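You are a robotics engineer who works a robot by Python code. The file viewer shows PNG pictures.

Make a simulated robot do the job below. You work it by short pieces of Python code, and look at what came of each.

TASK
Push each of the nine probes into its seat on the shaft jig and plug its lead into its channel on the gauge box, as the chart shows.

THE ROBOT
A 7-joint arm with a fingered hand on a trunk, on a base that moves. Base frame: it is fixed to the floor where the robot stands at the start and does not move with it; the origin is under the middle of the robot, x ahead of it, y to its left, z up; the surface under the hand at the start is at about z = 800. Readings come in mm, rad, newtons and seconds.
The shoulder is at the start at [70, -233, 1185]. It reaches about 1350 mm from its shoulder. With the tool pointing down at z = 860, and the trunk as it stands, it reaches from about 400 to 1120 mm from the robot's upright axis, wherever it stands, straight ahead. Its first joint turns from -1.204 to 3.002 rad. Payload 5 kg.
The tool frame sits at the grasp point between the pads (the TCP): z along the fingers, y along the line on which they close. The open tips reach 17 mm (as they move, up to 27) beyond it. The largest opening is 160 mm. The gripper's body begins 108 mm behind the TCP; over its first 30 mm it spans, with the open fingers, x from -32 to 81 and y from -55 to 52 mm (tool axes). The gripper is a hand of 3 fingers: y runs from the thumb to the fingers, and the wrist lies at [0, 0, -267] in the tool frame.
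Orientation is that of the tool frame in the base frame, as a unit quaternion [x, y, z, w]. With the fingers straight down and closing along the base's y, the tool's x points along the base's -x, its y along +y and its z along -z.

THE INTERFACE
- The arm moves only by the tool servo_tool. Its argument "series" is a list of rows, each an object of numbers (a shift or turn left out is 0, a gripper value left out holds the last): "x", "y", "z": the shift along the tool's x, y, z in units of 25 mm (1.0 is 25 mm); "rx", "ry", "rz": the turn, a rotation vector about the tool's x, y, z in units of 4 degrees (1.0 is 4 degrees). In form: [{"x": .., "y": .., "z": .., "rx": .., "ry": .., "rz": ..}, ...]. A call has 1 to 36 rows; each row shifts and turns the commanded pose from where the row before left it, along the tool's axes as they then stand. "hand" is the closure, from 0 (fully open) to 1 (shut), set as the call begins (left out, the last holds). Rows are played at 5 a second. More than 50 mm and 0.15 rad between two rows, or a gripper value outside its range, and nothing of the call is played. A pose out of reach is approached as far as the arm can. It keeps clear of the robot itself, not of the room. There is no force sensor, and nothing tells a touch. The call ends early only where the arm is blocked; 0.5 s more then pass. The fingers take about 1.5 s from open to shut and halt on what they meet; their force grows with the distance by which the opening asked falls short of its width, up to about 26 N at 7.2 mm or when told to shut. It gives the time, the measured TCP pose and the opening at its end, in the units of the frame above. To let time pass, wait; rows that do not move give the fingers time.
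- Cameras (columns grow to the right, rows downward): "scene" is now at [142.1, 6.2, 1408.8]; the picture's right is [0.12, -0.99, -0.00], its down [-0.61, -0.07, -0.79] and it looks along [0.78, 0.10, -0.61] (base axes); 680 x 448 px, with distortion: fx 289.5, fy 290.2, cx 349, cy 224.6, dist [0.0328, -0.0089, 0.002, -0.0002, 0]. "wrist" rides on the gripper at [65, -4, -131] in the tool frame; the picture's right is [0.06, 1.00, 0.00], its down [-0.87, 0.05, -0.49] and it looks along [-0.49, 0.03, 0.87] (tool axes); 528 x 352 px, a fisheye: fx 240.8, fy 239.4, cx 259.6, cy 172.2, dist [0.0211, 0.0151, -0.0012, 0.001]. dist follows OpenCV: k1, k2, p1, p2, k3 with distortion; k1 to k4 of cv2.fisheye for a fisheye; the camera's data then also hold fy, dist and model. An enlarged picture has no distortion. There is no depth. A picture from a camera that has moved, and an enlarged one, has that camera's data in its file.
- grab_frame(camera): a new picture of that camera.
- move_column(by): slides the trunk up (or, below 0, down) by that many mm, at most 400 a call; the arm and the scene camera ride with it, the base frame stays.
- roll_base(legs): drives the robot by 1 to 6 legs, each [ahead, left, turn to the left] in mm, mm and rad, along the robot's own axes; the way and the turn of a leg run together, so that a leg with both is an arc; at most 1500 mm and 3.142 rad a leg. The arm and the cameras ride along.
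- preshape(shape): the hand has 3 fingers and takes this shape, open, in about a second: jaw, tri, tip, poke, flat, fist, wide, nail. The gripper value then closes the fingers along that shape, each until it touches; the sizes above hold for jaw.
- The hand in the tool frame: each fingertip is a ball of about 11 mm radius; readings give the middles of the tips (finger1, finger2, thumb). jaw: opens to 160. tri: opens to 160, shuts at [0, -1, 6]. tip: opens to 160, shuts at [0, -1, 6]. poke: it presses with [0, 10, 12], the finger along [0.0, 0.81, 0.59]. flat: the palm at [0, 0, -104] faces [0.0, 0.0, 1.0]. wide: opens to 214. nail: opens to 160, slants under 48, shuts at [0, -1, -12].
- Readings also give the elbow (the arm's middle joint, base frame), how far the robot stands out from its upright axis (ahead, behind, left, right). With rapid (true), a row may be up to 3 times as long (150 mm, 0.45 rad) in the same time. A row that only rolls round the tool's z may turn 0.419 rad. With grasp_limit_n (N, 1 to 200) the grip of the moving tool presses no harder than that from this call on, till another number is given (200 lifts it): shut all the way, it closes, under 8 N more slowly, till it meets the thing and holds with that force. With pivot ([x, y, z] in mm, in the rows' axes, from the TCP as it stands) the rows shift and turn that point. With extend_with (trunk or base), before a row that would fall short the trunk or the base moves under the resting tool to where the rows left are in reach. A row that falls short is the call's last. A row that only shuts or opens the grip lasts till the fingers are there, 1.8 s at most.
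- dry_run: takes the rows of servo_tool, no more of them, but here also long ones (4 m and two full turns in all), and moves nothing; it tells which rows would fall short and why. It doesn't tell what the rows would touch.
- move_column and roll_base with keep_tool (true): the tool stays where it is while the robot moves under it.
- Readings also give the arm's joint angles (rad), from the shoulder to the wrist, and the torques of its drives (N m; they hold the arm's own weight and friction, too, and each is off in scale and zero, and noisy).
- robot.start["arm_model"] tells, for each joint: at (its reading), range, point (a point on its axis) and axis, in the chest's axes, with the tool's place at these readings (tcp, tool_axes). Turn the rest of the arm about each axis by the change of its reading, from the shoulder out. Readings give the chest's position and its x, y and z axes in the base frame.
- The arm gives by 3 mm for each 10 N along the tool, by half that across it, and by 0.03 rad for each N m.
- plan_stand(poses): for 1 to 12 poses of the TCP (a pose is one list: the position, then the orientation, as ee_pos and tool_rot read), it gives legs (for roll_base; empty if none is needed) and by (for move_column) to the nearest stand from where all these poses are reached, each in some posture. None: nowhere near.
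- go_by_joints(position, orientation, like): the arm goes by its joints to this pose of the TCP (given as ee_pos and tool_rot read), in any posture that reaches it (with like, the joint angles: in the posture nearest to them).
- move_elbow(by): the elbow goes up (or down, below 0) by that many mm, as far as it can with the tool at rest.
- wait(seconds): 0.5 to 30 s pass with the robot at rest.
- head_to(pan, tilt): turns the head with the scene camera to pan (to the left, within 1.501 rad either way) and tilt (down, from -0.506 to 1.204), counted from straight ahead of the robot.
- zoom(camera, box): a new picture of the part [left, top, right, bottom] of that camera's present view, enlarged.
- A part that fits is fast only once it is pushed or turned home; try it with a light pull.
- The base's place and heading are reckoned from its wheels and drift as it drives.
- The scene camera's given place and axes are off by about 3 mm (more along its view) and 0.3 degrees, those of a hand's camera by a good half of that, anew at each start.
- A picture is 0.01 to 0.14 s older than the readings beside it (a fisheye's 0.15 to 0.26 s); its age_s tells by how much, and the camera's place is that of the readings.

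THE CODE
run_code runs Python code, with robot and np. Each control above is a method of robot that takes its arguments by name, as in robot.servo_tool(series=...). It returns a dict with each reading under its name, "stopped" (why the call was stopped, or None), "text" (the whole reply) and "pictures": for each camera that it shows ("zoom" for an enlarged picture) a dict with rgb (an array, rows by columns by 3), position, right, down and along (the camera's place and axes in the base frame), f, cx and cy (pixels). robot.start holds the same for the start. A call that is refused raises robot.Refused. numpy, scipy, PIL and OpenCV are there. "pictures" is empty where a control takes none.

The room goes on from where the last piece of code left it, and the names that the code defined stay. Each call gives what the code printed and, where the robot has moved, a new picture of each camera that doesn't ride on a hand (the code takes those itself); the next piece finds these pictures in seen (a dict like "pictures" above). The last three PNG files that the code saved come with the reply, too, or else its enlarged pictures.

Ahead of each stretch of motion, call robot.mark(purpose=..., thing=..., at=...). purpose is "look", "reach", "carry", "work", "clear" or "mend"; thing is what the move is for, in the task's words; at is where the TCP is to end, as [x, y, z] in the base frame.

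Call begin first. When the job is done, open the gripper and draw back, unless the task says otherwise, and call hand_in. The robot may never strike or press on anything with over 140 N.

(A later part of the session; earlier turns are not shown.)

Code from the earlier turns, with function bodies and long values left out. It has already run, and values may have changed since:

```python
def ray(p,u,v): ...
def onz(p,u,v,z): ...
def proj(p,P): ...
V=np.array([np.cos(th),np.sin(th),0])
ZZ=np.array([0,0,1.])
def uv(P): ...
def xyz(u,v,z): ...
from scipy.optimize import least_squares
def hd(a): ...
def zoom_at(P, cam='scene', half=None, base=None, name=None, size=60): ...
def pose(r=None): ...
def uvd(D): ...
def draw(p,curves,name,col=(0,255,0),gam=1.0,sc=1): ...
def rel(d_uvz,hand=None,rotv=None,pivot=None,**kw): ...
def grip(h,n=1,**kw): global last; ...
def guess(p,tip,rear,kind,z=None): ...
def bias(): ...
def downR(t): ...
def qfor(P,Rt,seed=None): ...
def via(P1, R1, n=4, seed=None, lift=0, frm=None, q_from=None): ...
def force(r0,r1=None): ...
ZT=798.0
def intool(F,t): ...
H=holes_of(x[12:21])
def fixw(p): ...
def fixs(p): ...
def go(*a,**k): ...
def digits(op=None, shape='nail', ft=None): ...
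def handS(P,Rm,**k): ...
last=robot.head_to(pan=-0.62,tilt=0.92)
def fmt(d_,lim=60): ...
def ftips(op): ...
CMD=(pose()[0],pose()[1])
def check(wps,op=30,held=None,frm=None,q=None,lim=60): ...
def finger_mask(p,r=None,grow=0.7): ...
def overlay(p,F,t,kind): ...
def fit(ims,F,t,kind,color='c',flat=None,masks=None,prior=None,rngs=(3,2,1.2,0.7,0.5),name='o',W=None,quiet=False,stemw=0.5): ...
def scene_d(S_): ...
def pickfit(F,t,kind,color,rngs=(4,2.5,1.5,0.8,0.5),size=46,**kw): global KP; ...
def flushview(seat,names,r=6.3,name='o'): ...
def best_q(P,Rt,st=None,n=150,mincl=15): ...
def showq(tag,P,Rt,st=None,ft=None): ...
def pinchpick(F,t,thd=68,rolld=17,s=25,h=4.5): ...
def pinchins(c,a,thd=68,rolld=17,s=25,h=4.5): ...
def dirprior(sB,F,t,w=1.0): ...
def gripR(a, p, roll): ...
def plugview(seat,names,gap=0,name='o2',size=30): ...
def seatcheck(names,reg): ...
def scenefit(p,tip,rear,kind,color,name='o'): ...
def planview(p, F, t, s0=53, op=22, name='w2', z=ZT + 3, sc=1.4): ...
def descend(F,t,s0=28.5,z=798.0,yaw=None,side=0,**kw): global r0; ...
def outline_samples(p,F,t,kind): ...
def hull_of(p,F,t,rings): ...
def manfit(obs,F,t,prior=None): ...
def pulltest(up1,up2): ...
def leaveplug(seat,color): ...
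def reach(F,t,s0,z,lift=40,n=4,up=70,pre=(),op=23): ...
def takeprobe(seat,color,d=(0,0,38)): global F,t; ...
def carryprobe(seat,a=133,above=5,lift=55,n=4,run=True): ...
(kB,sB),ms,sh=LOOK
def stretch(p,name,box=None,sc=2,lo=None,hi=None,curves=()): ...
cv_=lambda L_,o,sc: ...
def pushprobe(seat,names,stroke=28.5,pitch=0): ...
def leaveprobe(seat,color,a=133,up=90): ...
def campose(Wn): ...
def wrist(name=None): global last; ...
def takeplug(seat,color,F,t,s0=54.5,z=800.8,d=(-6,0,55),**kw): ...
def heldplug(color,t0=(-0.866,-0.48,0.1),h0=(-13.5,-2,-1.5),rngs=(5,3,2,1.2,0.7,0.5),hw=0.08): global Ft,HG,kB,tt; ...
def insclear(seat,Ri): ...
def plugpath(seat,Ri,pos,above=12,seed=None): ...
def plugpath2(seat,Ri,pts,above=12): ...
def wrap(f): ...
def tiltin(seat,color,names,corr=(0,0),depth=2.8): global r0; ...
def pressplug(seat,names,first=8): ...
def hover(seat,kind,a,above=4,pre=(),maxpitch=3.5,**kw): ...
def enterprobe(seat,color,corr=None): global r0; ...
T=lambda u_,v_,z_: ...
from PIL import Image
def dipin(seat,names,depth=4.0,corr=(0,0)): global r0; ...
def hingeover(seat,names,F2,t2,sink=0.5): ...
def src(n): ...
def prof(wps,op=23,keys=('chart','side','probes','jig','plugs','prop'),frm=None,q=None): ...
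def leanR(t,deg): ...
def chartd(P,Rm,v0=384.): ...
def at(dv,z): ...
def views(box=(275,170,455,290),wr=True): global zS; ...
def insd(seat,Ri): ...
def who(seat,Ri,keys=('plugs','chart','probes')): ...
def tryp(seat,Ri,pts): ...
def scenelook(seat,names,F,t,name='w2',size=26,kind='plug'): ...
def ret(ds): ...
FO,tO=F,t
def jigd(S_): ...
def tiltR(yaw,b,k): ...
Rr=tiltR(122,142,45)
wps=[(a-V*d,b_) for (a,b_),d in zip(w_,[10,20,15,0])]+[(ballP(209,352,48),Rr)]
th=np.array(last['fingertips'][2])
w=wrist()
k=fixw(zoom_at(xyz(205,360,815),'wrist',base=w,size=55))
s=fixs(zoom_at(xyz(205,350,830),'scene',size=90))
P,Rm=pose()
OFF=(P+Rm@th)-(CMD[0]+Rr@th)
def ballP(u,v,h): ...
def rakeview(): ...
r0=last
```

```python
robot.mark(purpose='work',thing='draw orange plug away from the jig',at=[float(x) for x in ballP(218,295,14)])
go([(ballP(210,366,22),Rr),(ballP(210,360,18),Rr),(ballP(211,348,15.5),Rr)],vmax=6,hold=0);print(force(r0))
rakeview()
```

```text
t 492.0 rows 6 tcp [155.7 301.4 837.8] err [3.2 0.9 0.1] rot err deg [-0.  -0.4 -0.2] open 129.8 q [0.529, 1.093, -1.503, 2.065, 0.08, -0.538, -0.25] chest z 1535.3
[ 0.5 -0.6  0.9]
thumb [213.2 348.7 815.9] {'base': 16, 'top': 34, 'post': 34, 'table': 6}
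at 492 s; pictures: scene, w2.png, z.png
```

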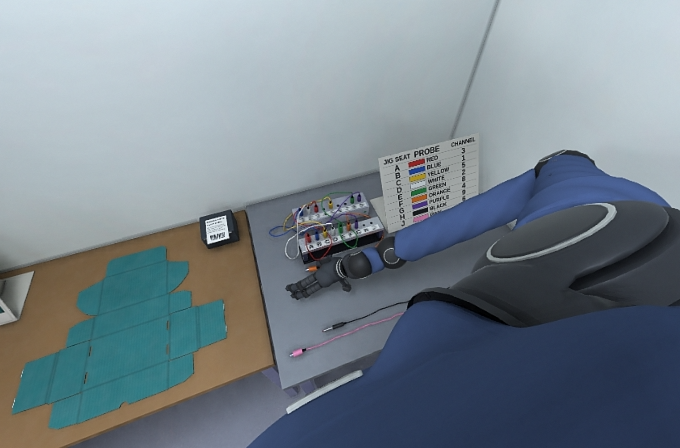

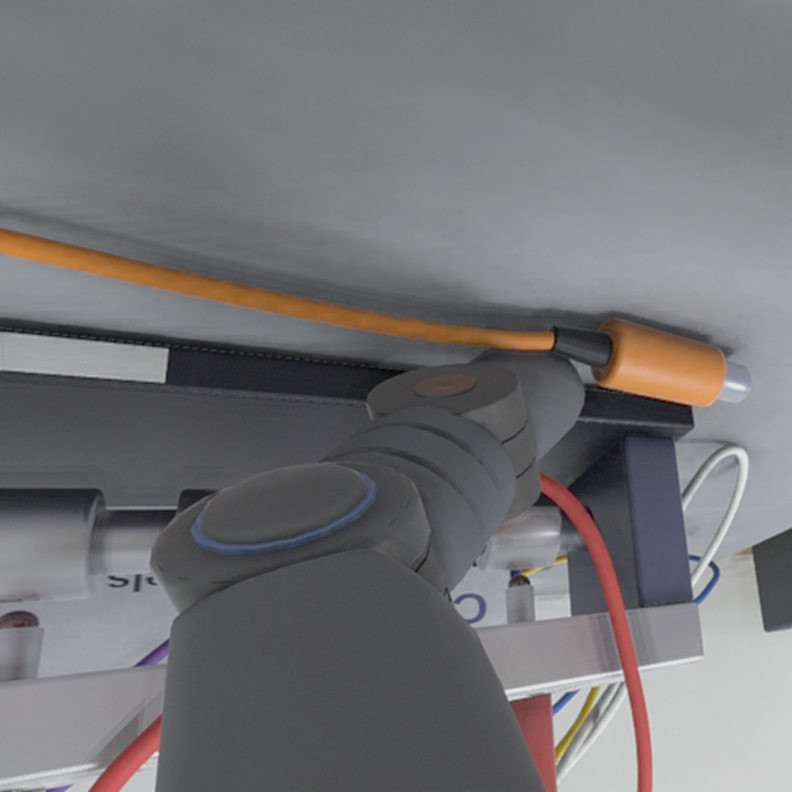

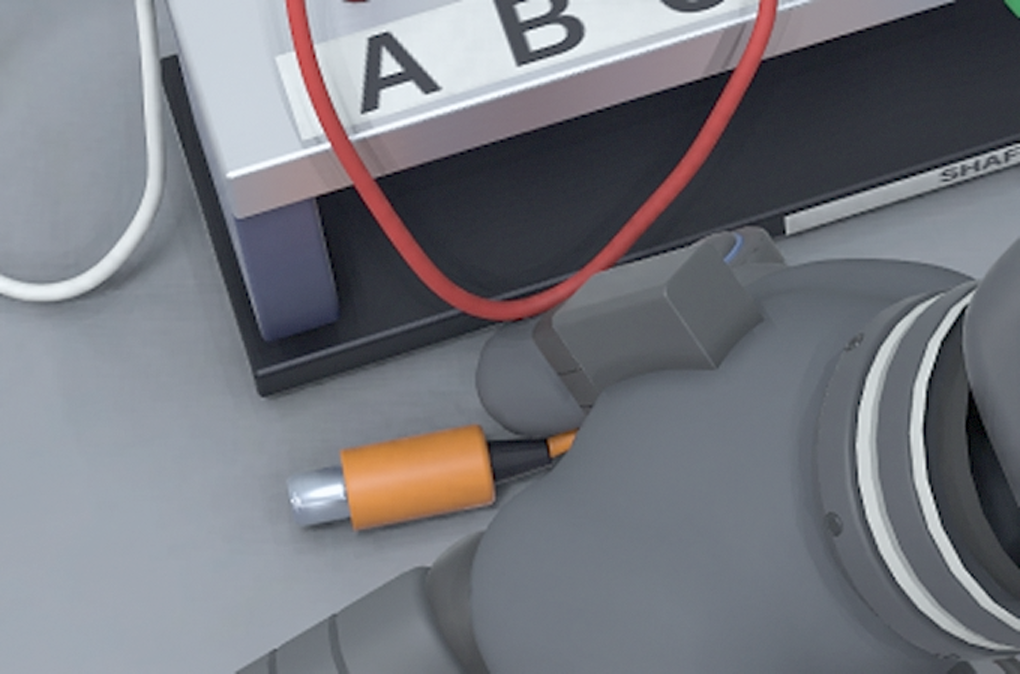

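```python
go([(ballP(203,335,12.5),Rr),(ballP(200,310,12),Rr),(ballP(203,284,12),Rr)],vmax=10,hold=1);print(force(r0))
rakeview()
```

```text
t 494.5 rows 10 tcp [145.4 239.2 835. ] err [0.8 2.7 0.8] rot err deg [-0.3 -1.1  0.1] open 129.2 q [0.44, 1.084, -1.524, 2.135, 0.213, -0.604, -0.38] chest z 1535.3
[-2.7  5.5  1. ]
thumb [200.8 287.  814.3] {'table': 5}
at 495 s; pictures: scene, w2.png, z.png
```

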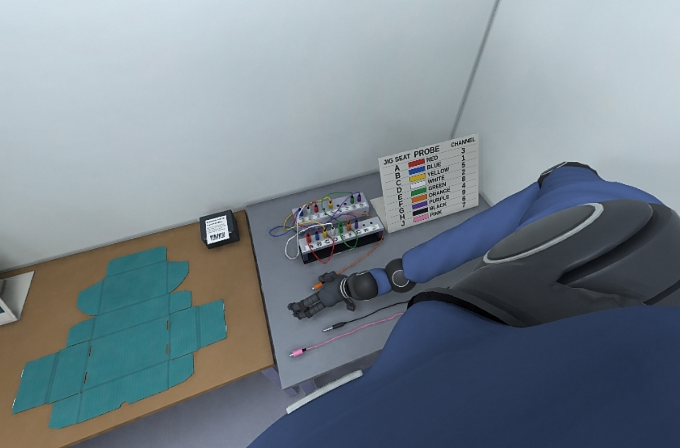

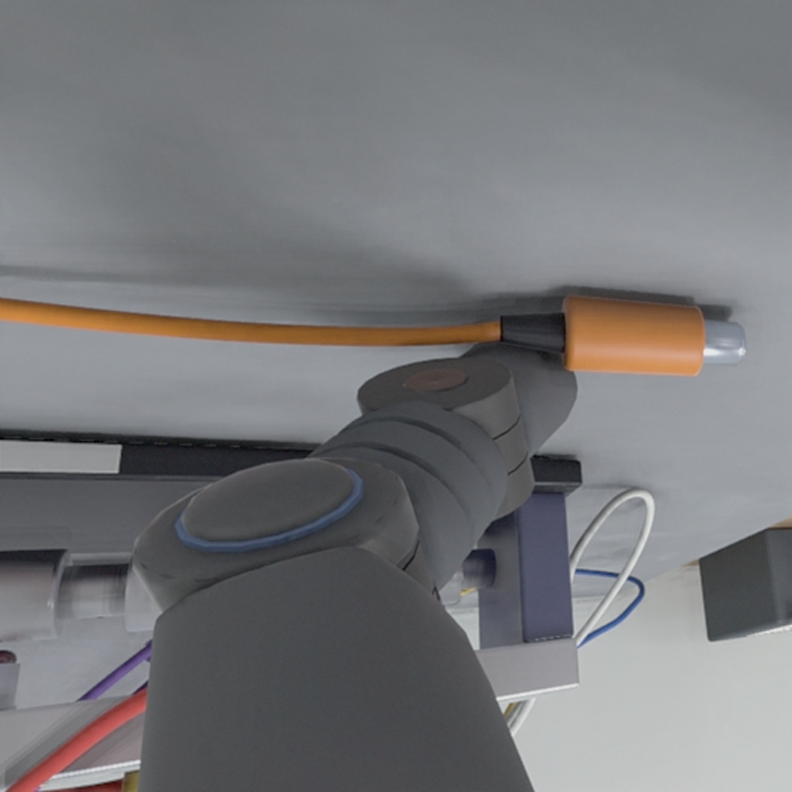

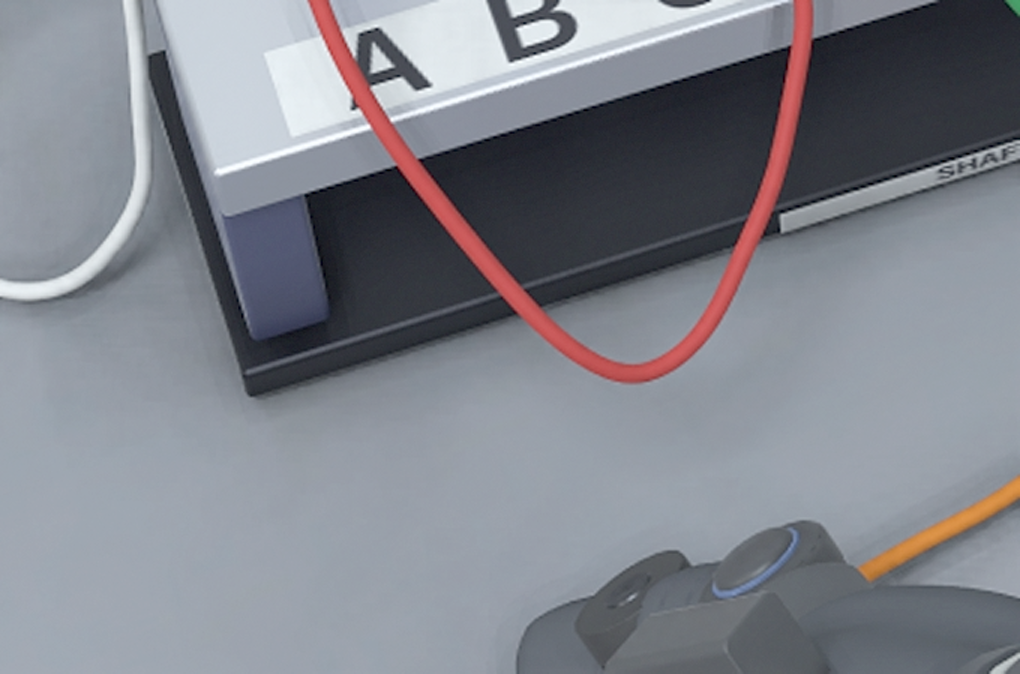

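```python
w=wrist();P,Rm=pose();k=fixw(zoom_at(P+Rm@th+V*15,'wrist',base=w,size=70))
F,t=guess(k,(745/1.5,343/1.5),(500/1.5,329/1.5),'plug');print(uv(F),uvd(t*100))
F,t=fit([k],F,t,'plug','orange',flat=ZT+8,masks=[finger_mask(k)],rngs=(4,2.5,1.5,0.8,0.5),stemw=1)
for px,h in [((450,333),6),((380,336),4),((300,335),3),((150,324),2),((0,310),2)]: print(uv(onz(k,px[0]/1.5,px[1]/1.5,ZT+h)))
Pg=F-t*54.5;Pg[2]=800;print(uv(Pg),fmt(scene_d(handS(Pg,downR(t),ft=ftips(22))),80))
w=views()
```

```text
[168.3 262.5 806. ] [-97.3 -22.9   0. ]
fit F [167. 268. 806.] t [-0.975, -0.222, 0.0] yaw -167.2 n [166] ball [0] rms 0.14
[215.4 280.3 804. ]
[226.1 289.5 802. ]
[238.5 295.6 801. ]
[259.6 301.  800. ]
[277.3 302.8 800. ]
[220.2 280.  800. ] {'table': 2, 'jig': 14, 'probes': 50}
at 495 s; pictures: o.png, z.png, w.png
```

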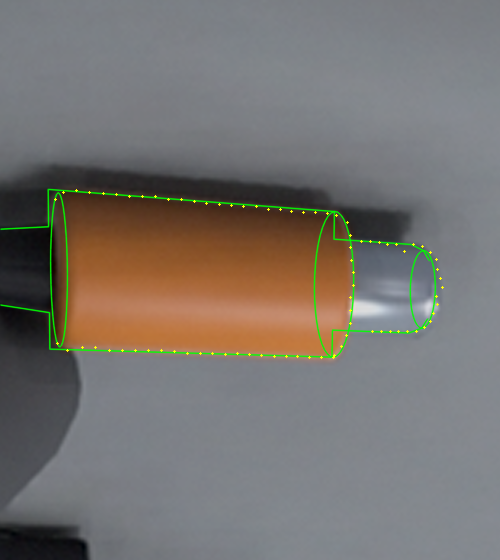

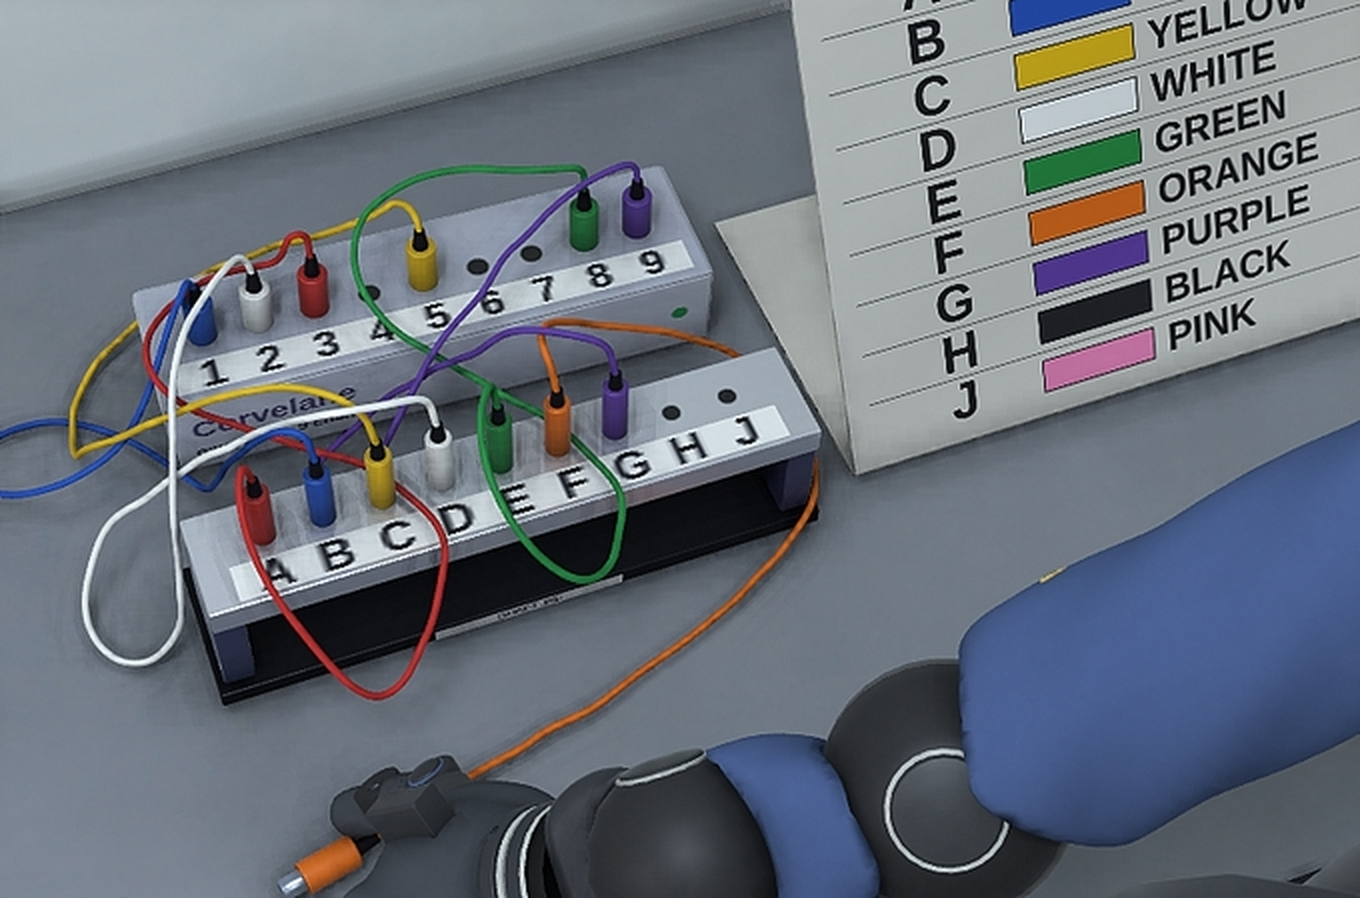

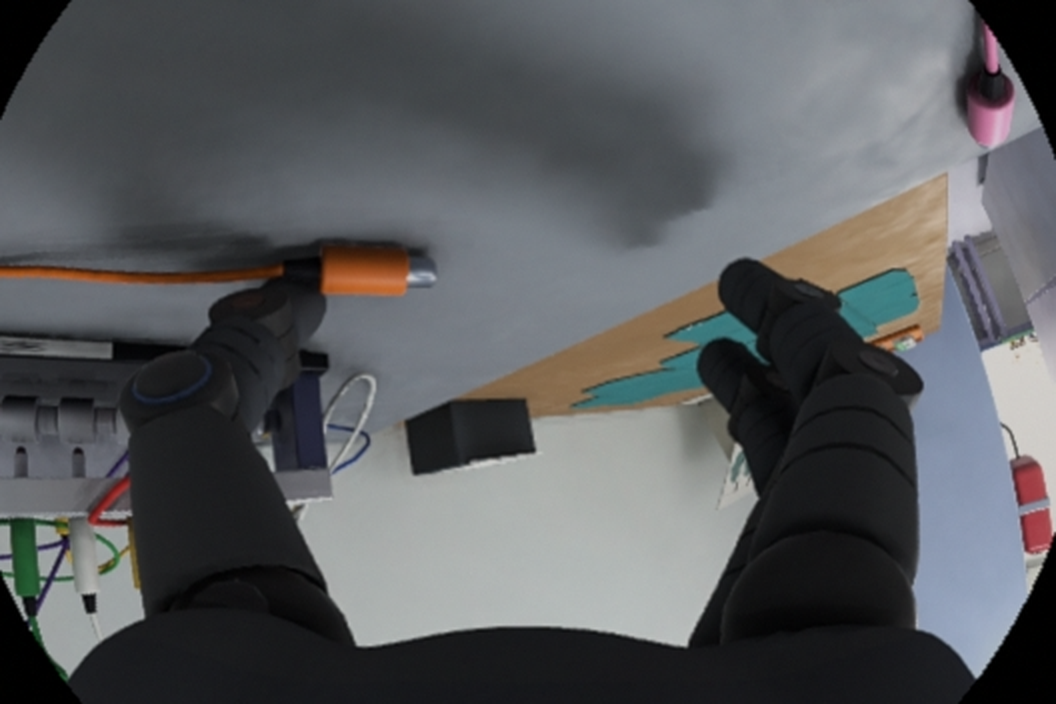

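```python
Pg=F-t*54.5-V*6;Pg[2]=846;Rg=downR(t)
first=[(ballP(206,291,22),Rr),(ballP(208,288,44),Rr)]
qa=qfor(*first[-1])[0];qb,e=qfor(Pg,Rg,[1.1,0.8,-1.8,1.9,-1.0,-0.4,-0.3])
w_,qb=via(Pg,Rg,n=4,seed=qb,lift=18,frm=first[-1],q_from=qa)
w_=[(a-V*d,b_) for (a,b_),d in zip(w_,[8,12,8,0])]
check(first,op=130);check(w_,op=90,frm=first[-1],q=qa);check(w_[1:],op=22,frm=w_[0],q=qa)
for a,b_ in w_: print(uv(a),uvd(b_[:,2]*100))
go(first+w_,dry=True,wmax=0.148);
```

```text
rows 3 hand {'table': 11} arm {} joint margin 0.33 q end [0.46, 1.12, -1.51, 2.18, 0.16, -0.61, -0.32] elbow [ 758.   79. 1291.]
rows 12 hand {'table': 31, 'jig': 21, 'probes': 46} arm {} joint margin 0.23 q end [1.01, 0.88, -1.64, 2.01, -1.24, -0.52, -0.48] elbow [ 629.  251. 1332.]
rows 10 hand {'table': 49, 'jig': 29, 'probes': 53} arm {} joint margin 0.23 q end [1.01, 0.88, -1.64, 2.01, -1.24, -0.52, -0.48] elbow [ 629.  251. 1333.]
[167.2 240.9 874.7] [-56.  25. -79.]
[184.9 245.3 874.1] [-46.1   9.6 -88.2]
[202.5 257.7 864.6] [-26.6   0.7 -96.4]
[220.2 274.  846. ] [   0.    0. -100.]
dry 12 every row is in reach
fingertips at the last pose, as now bent (base frame): [[709.0, 168.0, 838.0], [697.0, 196.0, 838.0], [842.0, 242.0, 840.0]]
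at 495 s; pictures: scene
```

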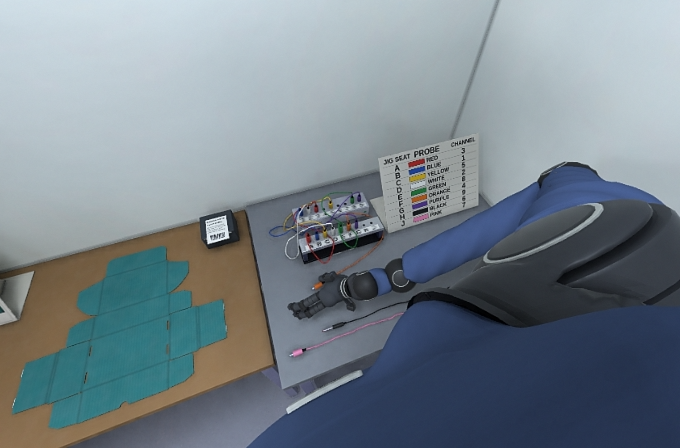

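```python
robot.mark(purpose='reach',thing='orange plug',at=[float(x) for x in (Pg[0],Pg[1],800)])
go(first,vmax=18,ease=False,show=False)
go(w_,hand=0.86,hold=1,wmax=0.148);print(last['fingertips'])
F,t=pickfit(F,t,'plug','orange',stemw=1,rngs=(8,6,4,2.5,1.5,0.8,0.5))
planview(fixw(zoom_at(F-t*35,'wrist',size=60)),F,t,s0=54.5)
w=wrist();Image.fromarray(w['rgb']).resize((1056,704),Image.LANCZOS).save('w.png')
```

```text
t 498.8 rows 13 tcp [223.4 276.1 845.4] err [ 3.2  2.1 -0.6] rot err deg [-0.  -0.3  0.1] open 22.3 q [1.025, 0.888, -1.639, 2.021, -1.251, -0.527, -0.473] chest z 1532.8
[[15.5, 21.0, -11.8], [-15.3, 21.1, -11.7], [-0.1, -23.2, -14.1]]
fit F [169.8 275.3 806. ] t [-0.976, -0.218, -0.0] yaw -167.4 n [123] ball [0] rms 0.12
at 499 s; pictures: scene, o.png, w2.png, w.png
```

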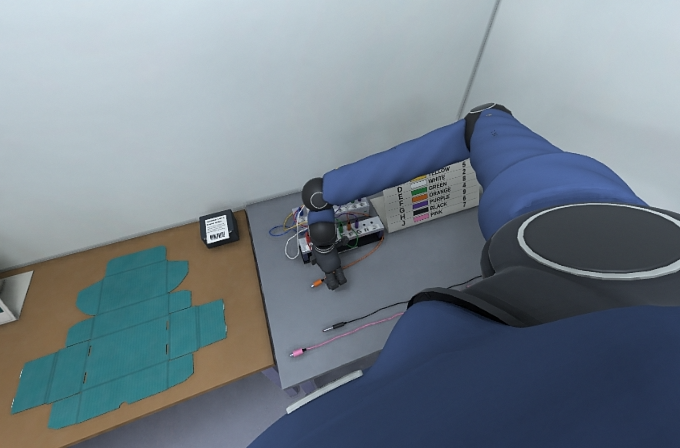

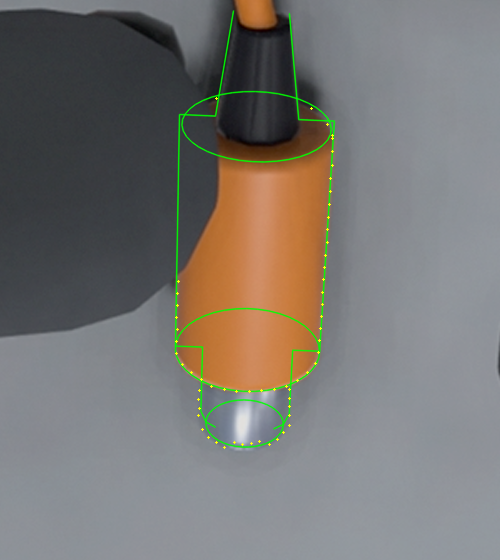

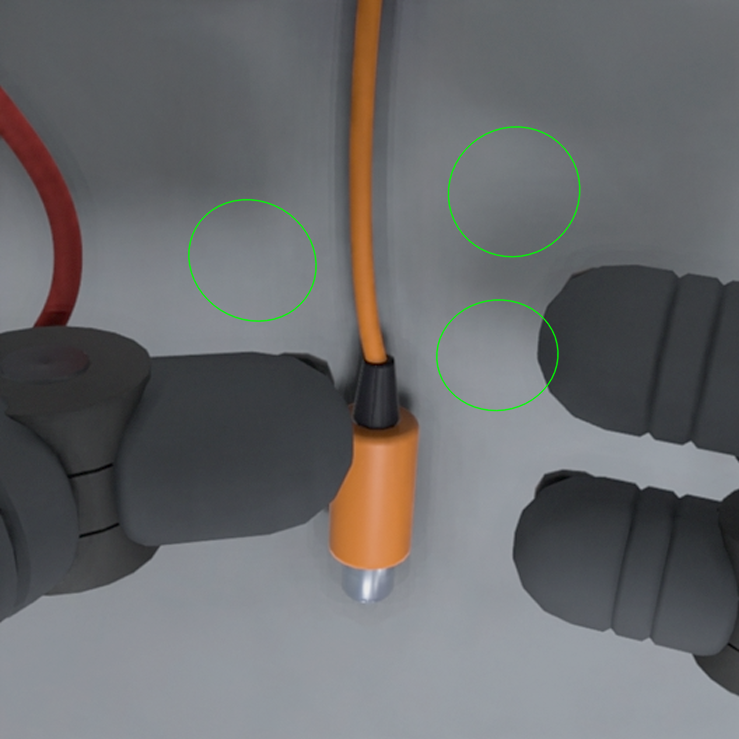

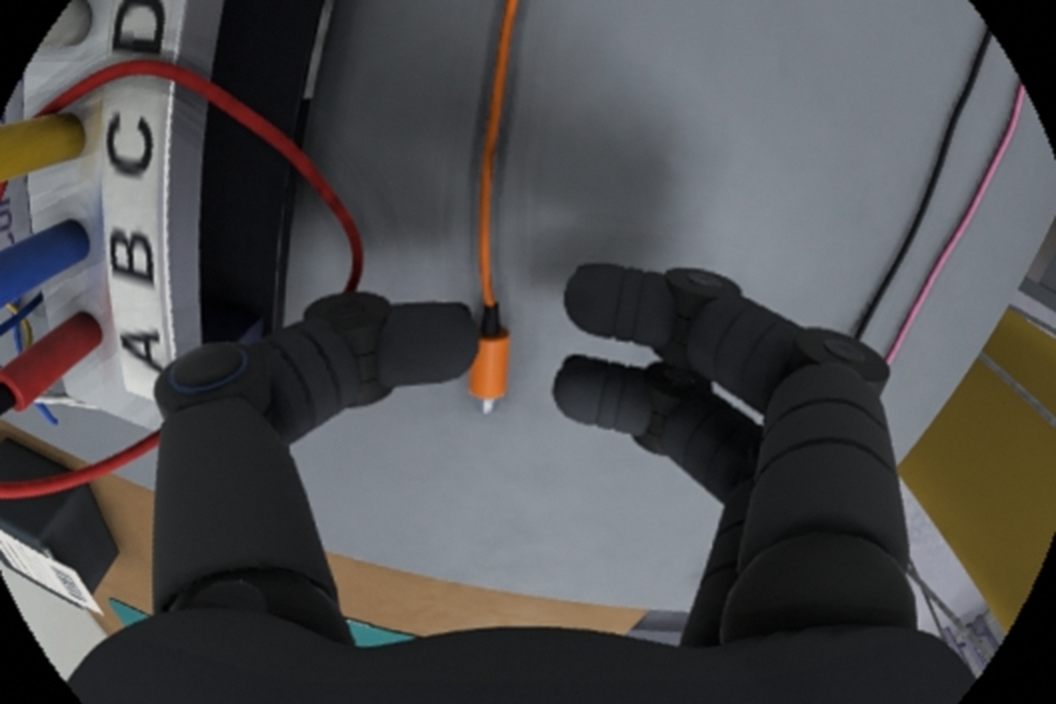

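```python
ft=last['fingertips']
def thumbhub(P,Rm):
    S_=digits(ft=ft)[36:];mid=S_[11];out=[]
    for x in np.linspace(-17,17,7):
        for a in np.linspace(0,2*np.pi,24): out.append(np.r_[P+Rm@(mid[:3]+np.array([x,15*np.cos(a),15*np.sin(a)])),0])
    return np.array(out)
print(digits(ft=ft)[36:][[0,5,11,17]])
for yaw,ln,dv in [(192.6,0,0),(190,3,-1.5),(188,4,-2),(188,5,-2)]:
    Rg=leanR(hd(yaw),ln);m=[];m2=[]
    for z in np.arange(798,850,4):
        P=F-t*54.5+V*dv;P[2]=z;m.append(jigd(handS(P,Rg,ft=ft))['top']);m2.append(jigd(thumbhub(P,Rg))['top'])
    P[2]=800;print(yaw,ln,dv,round(min(m),1),round(min(m2),1),'table',round(jigd(handS(P,Rg,ft=ft))['table'],1))
k=fixw(zoom_at(xyz(215,376,870),'wrist',base=w,size=40));draw(k,[proj(k,np.array([xyz(u,375.5,z) for u in (170,270)])) for z in (863,875.4)],'w2',gam=0.8,sc=1.2)
```

```text
[[  -0.1  -23.2  -14.1   11.5]
 [  -0.1  -49.4  -20.6   12. ]
 [  -0.1  -68.6  -57.4   15. ]
 [  -0.1  -37.  -106.    16. ]]
192.6 0 0 6.6 3.2 table 3.7
190 3 -1.5 10.5 7.7 table 2.5
188 4 -2 11.7 9.3 table 2.1
188 5 -2 12.8 10.4 table 1.6
at 499 s; pictures: w2.png
```

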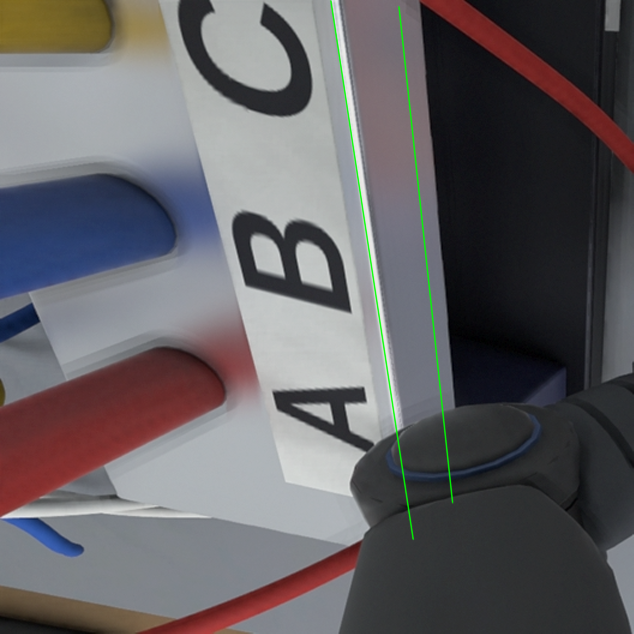

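```python
b=bias();b[2]=0;Rg=leanR(hd(189.5),3.5);print(uvd(b))
def at(dv,z):
    P=F-t*54.5+V*dv-b;P[2]=z;return (P,Rg)
r0=last
go([at(-5,832),at(-3,812),at(-1.5,799.0)],vmax=12,hold=1);print('force',force(r0),'off',uvd(pose()[0]-(F-t*54.5)))
w=wrist();k=fixw(zoom_at(F-t*45+V*10,'wrist',base=w,size=55));draw(k,[],'w2',gam=0.6,sc=1.4)
```

```text
[3.3 3.5 0. ]
t 500.2 rows 7 tcp [222.2 283.7 798.7] err [ 2.5  1.5 -0.3] rot err deg [-0.   0.1  0.2] open 22.4 q [0.963, 0.867, -1.66, 1.953, -1.147, -0.623, -0.501] chest z 1535.8
force [ 1.5 -1.   4.8] off [-0.8 -3.5 -7.3]
at 500 s; pictures: scene, w2.png
```

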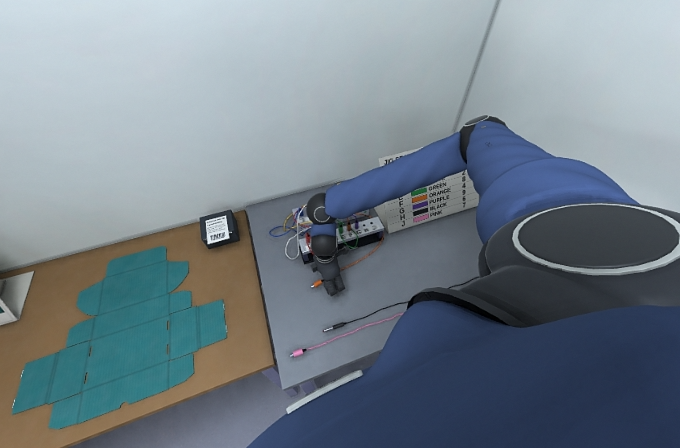

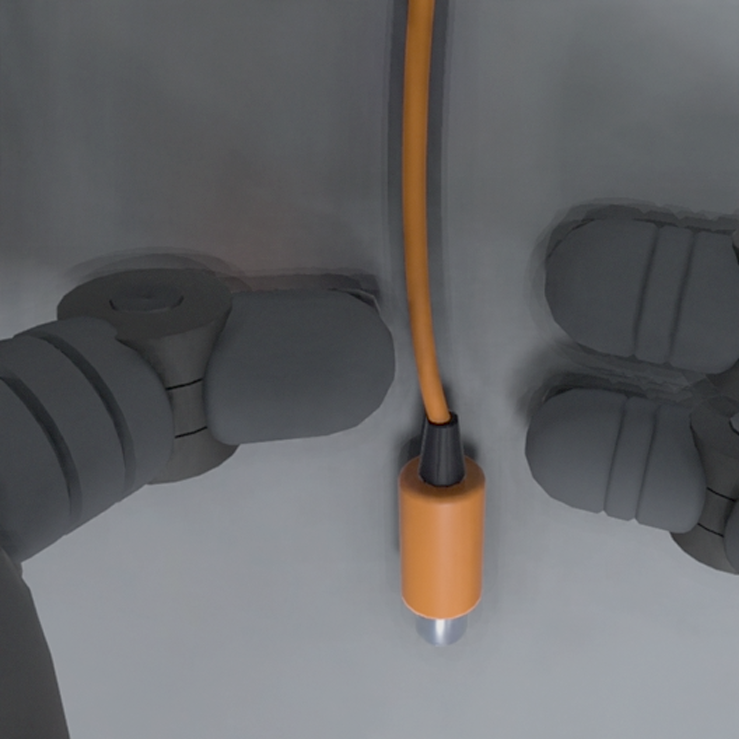

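```python
grip(1.0,n=4,grasp_limit_n=5)
robot.mark(purpose='carry',thing='orange plug to channel 4',at=[float(x) for x in H['4']+ZZ*60])
rel([3,-2,16],vmax=8,ease=False,show=False)
rel([18,-10,39],vmax=14,hold=2,grasp_limit_n=24);print(last['fingertips'])
F,t=heldplug('orange',t0=(-0.85,-0.5,0.14),h0=(-14,-3,-2),hw=0.25)
w=views()
```

```text
t 502.0 open 0.0 [[14.8, 6.0, -11.7], [-15.0, 10.4, -13.2], [0.2, -10.7, -13.4]] tcp [222.4 283.2 798.9] tq [32.86, 8.9, 14.08, 7.35, 0.11, -0.22, 0.51] None
t 505.0 rows 7 tcp [242.  272.  853.2] err [ 1.2  1.9 -0.8] rot err deg [-0.  -0.1  0.2] open 0.0 q [1.005, 0.934, -1.639, 2.072, -1.232, -0.606, -0.424] chest z 1535.7
[[14.8, 6.0, -11.7], [-15.5, 6.7, -13.8], [0.0, -8.9, -13.3]]
fit F [192.7 289.4 846.4] t [-0.887, 0.428, -0.172] yaw 154.3 n [15] ball [0] rms 0.15
in tool: F [-47.5 -25.4   5.7] t [-0.804, -0.561, 0.195] roll -34.9 tilt 11.3 dist [('10.5', 's 71.1'), ('13.2', 's 47.6'), ('16.4', 's 51.2')]
hinge [-14.5  -2.4  -2.3]
at 505 s; pictures: scene, o.png, z.png, w.png
```

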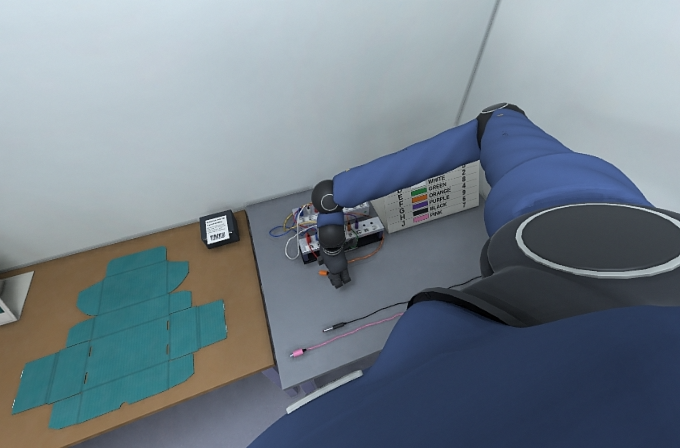

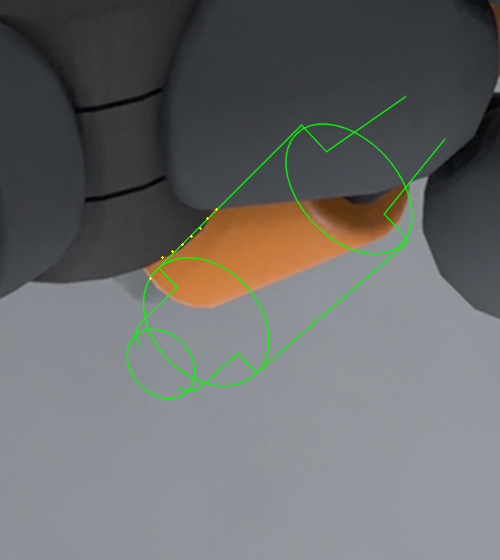

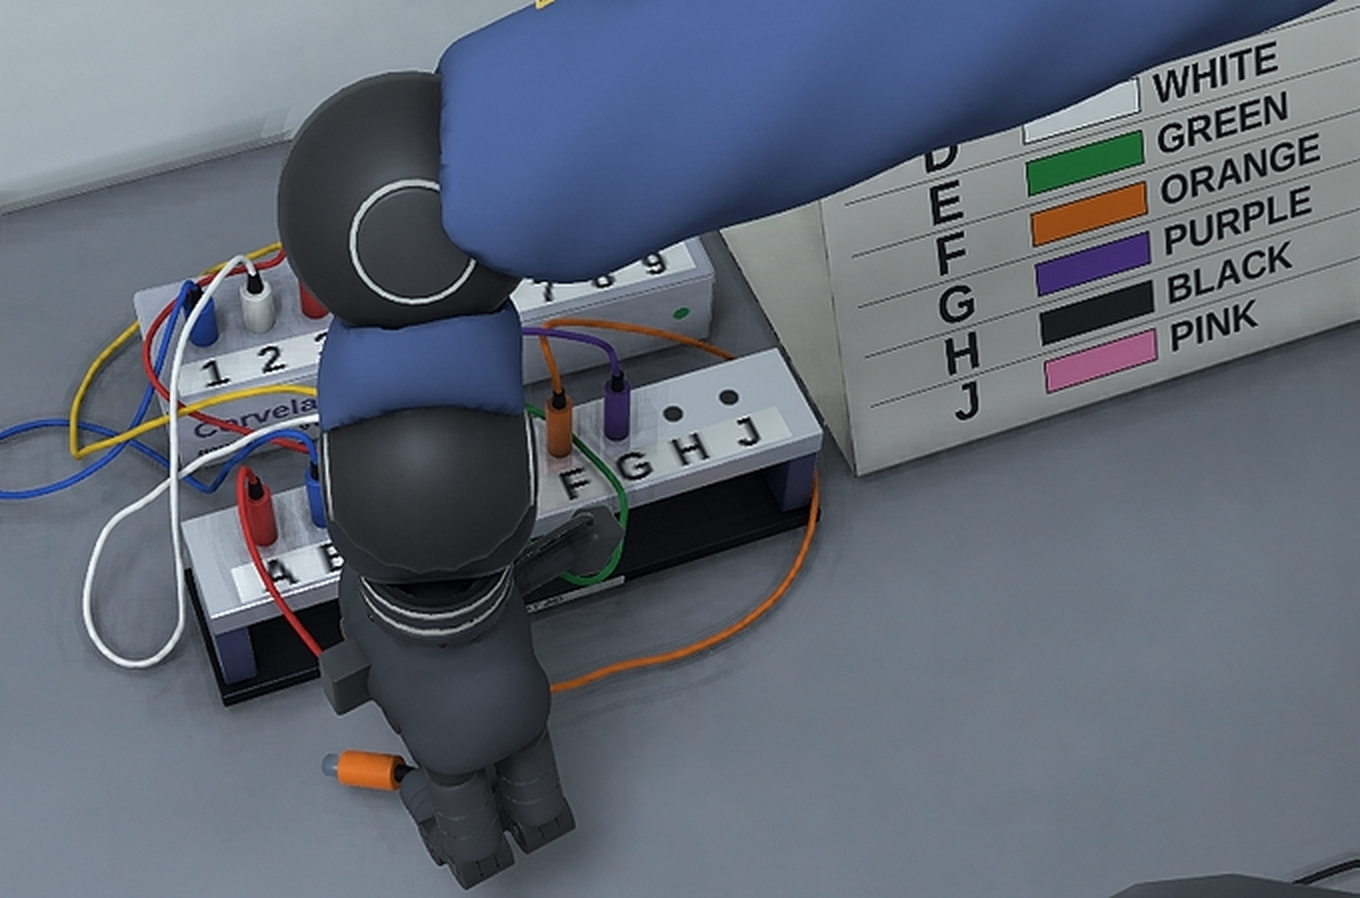

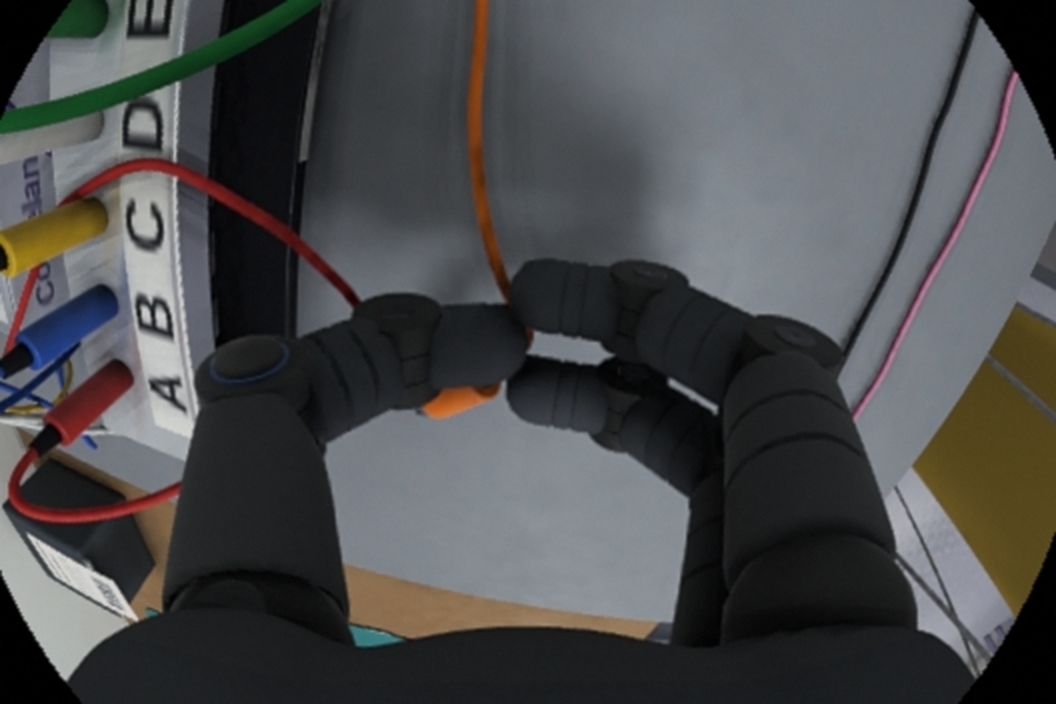

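```python
P,Rm=pose()
def tri2(p1,px1,p2,px2):
    o1,d1=ray(p1,*px1);o2,d2=ray(p2,*px2);s_=np.linalg.lstsq(np.array([d1,-d2]).T,o2-o1,rcond=None)[0];A=o1+d1*s_[0];B=o2+d2*s_[1];return (A+B)/2,np.linalg.norm(A-B)
Fq,e1=tri2(kB,(195*kB['rgb'].shape[1]/500,255*kB['rgb'].shape[1]/500),zS,(340/2,767/2)) if False else (None,None)
t0=np.array([-0.72,-0.56,0.42]);t0/=np.linalg.norm(t0);h0=np.array([-14,-2.5,-1.5]);F=P+Rm@(h0+41*t0);t=Rm@t0
kB=fixw(zoom_at(F-t*10,'wrist',size=40));sB=fixs(zoom_at(F-t*10,'scene',size=50))
F,t=fit([kB,sB],F,t,'plug','orange',masks=[finger_mask(kB,grow=1.5),finger_mask(sB,grow=0)*0+1e9],rngs=(6,4,3,2,1.2,0.7,0.5),stemw=1,W=[1,1],prior=lambda F2,t2:0.05*(Rm.T@(F2-41*t2-P)-h0));Ft,tt=intool(F,t);HG=Ft-41*tt;print(HG)
```

```text
fit F [200.7 292.9 842.4] t [-0.75, 0.462, -0.473] yaw 148.4 n [39, 46] ball [0, 0] rms 0.16
in tool: F [-39.1 -27.3   9.9] t [-0.667, -0.554, 0.498] roll -39.7 tilt 29.9 dist [('15.3', 's 65.2'), ('11.1', 's 46.4'), ('10.8', 's 47.8')]
[-11.7  -4.6 -10.5]
at 505 s; pictures: o.png
```

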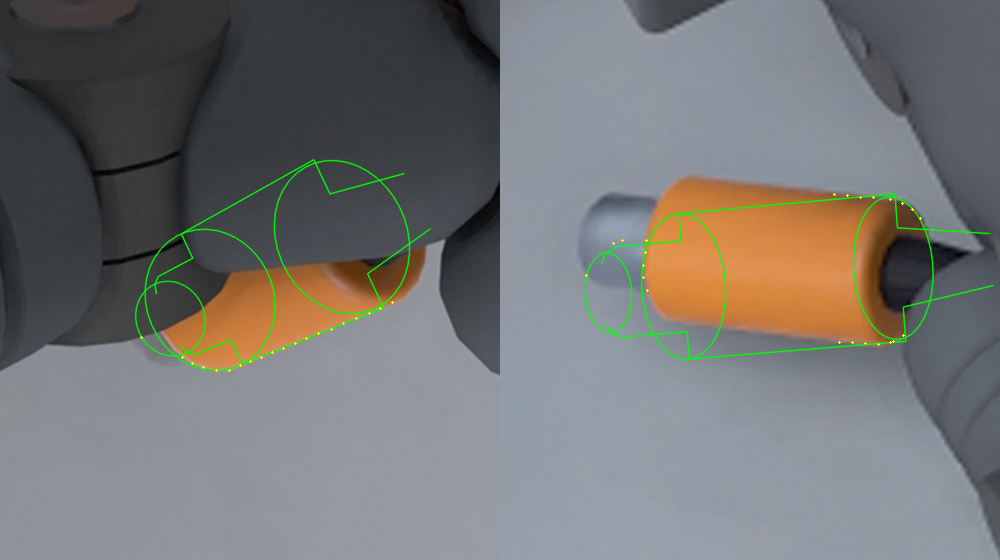

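```python
draw(kB,[],'w2',gam=0.6,sc=1.5);draw(sB,[],'z',gam=0.8,sc=1.5)
```

```text
at 505 s; pictures: w2.png, z.png
```

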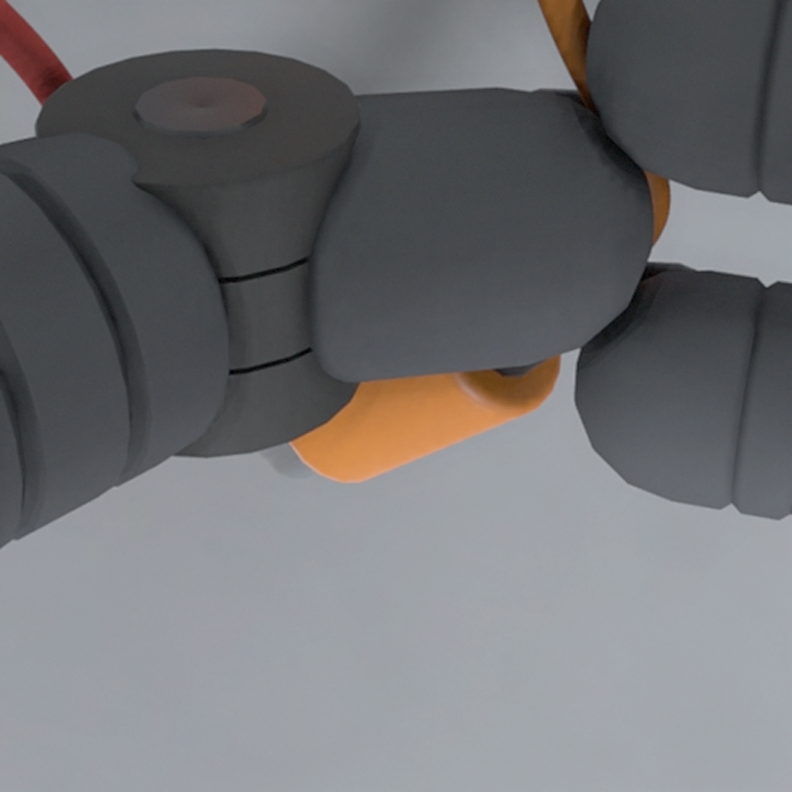

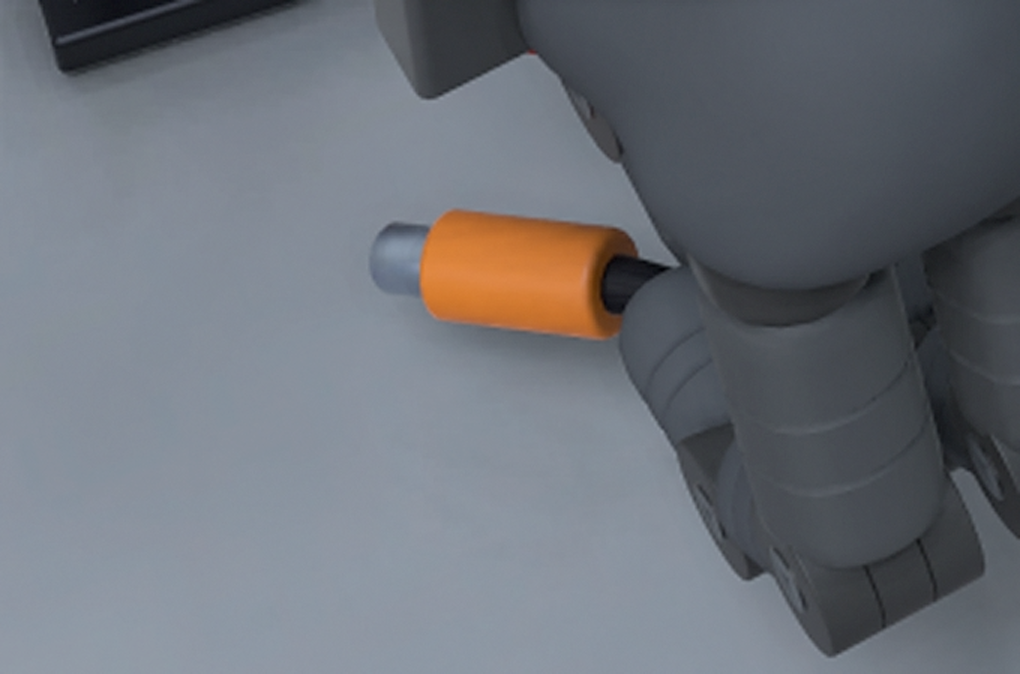

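```python
A,e1=tri2(kB,(335/1.5,418/1.5),sB,(452/1.5,264/1.5));B,e2=tri2(kB,(497/1.5,350/1.5),sB,(612/1.5,284/1.5));print(e1,e2,np.linalg.norm(A-B))
t=(A-B)/np.linalg.norm(A-B);F=A
F,t=fit([kB,sB],F,t,'plug','orange',masks=[finger_mask(kB,grow=1.5),finger_mask(sB,grow=0)],rngs=(3,2,1.2,0.7,0.5),stemw=1,W=[1,1]);Ft,tt=intool(F,t);HG=Ft-41*tt;print(HG)
```

```text
1.9644196979697697 0.9442802453788437 26.485365110863043
fit F [201.3 295.3 846.6] t [-0.751, 0.585, -0.306] yaw 142.1 n [31, 147] ball [0, 0] rms 0.13
in tool: F [-38.  -29.8   5.9] t [-0.645, -0.685, 0.339] roll -46.7 tilt 19.8 dist [('14.5', 's 64.6'), ('9.7', 's 46.2'), ('13.9', 's 45.4')]
[-11.5  -1.8  -8. ]
at 505 s; pictures: o.png
```

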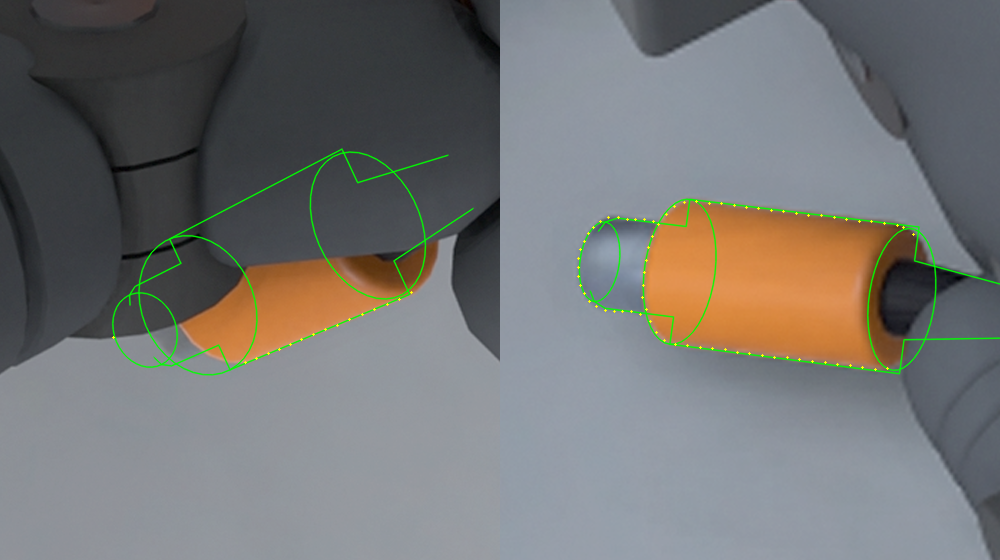

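```python
F,t=heldplug('orange',t0=(-0.66,-0.62,0.42),h0=(-13,-2,-3),hw=0.15,rngs=(3,2,1.2,0.7,0.5))
sB2=dict(sB);
def res_(d):
    p=dict(sB);p['position']=sB['position']+d
    return np.r_[proj(p,F)[0]-np.array([452,264])/1.5,proj(p,F-t*29)[0]-np.array([612,284])/1.5,d*0.05]
s_=least_squares(res_,np.zeros(3));print(uvd(s_.x),s_.fun.round(1))
```

```text
fit F [198.5 292.9 839.7] t [-0.756, 0.535, -0.378] yaw 144.7 n [50] ball [0] rms 0.06
in tool: F [-41.2 -27.5  12.7] t [-0.659, -0.632, 0.407] roll -43.8 tilt 24.0 dist [('15.1', 's 68.0'), ('9.8', 's 49.4'), ('16.4', 's 49.5')]
hinge [-14.2  -1.6  -4. ]
[ -7.  -27.5  42.9] [-1.4  4.7  1.4 -4.6 -1.4  0.1  2.1]
at 505 s; pictures: o.png
```

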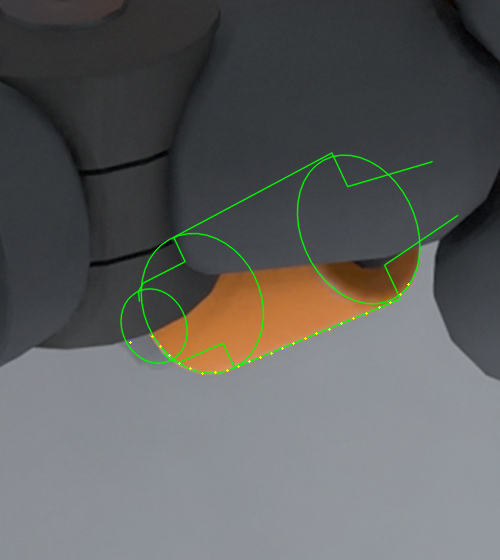

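```python
res=[]
for a in range(110,166,8):
    for p_ in (24,28,32,36,40):
        for ro in (-44,-38,-32,-26):
            l,d=insd('4',gripR(a,p_,ro))
            if l<20: res.append((min(d['plugs'],d['probes']-15,d['box']-5,d['jig']-6)-0.15*l,a,p_,ro,round(l),fmt(d,45)))
res.sort(key=lambda r:-r[0])
for r in res[:14]: print(round(r[0],1),r[1:])
```

```text
8.3 (158, 36, -44, 12, {'box': 24, 'jig': 41, 'chart': 15, 'plugs': 10})
8.2 (158, 32, -44, 8, {'box': 23, 'jig': 40, 'chart': 8, 'plugs': 9})
8.2 (158, 28, -44, 4, {'box': 21, 'jig': 38, 'chart': 1, 'plugs': 9})
8.1 (158, 24, -44, 0, {'box': 19, 'jig': 38, 'chart': -5, 'probes': 43, 'plugs': 8, 'prop': 33})
7.6 (158, 36, -38, 13, {'box': 27, 'jig': 42, 'chart': 14, 'plugs': 10})
7.6 (150, 36, -44, 12, {'box': 24, 'jig': 38, 'chart': 41, 'probes': 45, 'plugs': 9})
7.5 (158, 32, -38, 9, {'box': 26, 'jig': 40, 'chart': 7, 'plugs': 9})
7.5 (150, 32, -44, 8, {'box': 23, 'jig': 36, 'chart': 34, 'probes': 38, 'plugs': 9})
7.5 (150, 28, -44, 4, {'box': 21, 'jig': 35, 'chart': 28, 'probes': 32, 'plugs': 8})
7.3 (158, 28, -38, 7, {'box': 25, 'jig': 39, 'chart': 0, 'plugs': 8})
7.3 (150, 24, -44, 0, {'box': 19, 'jig': 34, 'chart': 22, 'probes': 27, 'plugs': 7})
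6.9 (158, 24, -38, 5, {'box': 23, 'jig': 37, 'chart': -6, 'probes': 44, 'plugs': 8, 'prop': 33})
6.8 (142, 32, -44, 8, {'box': 23, 'jig': 33, 'probes': 28, 'plugs': 8})
6.8 (150, 36, -38, 13, {'box': 27, 'jig': 39, 'chart': 40, 'plugs': 9})
at 505 s; pictures: none, as the robot has not moved
```

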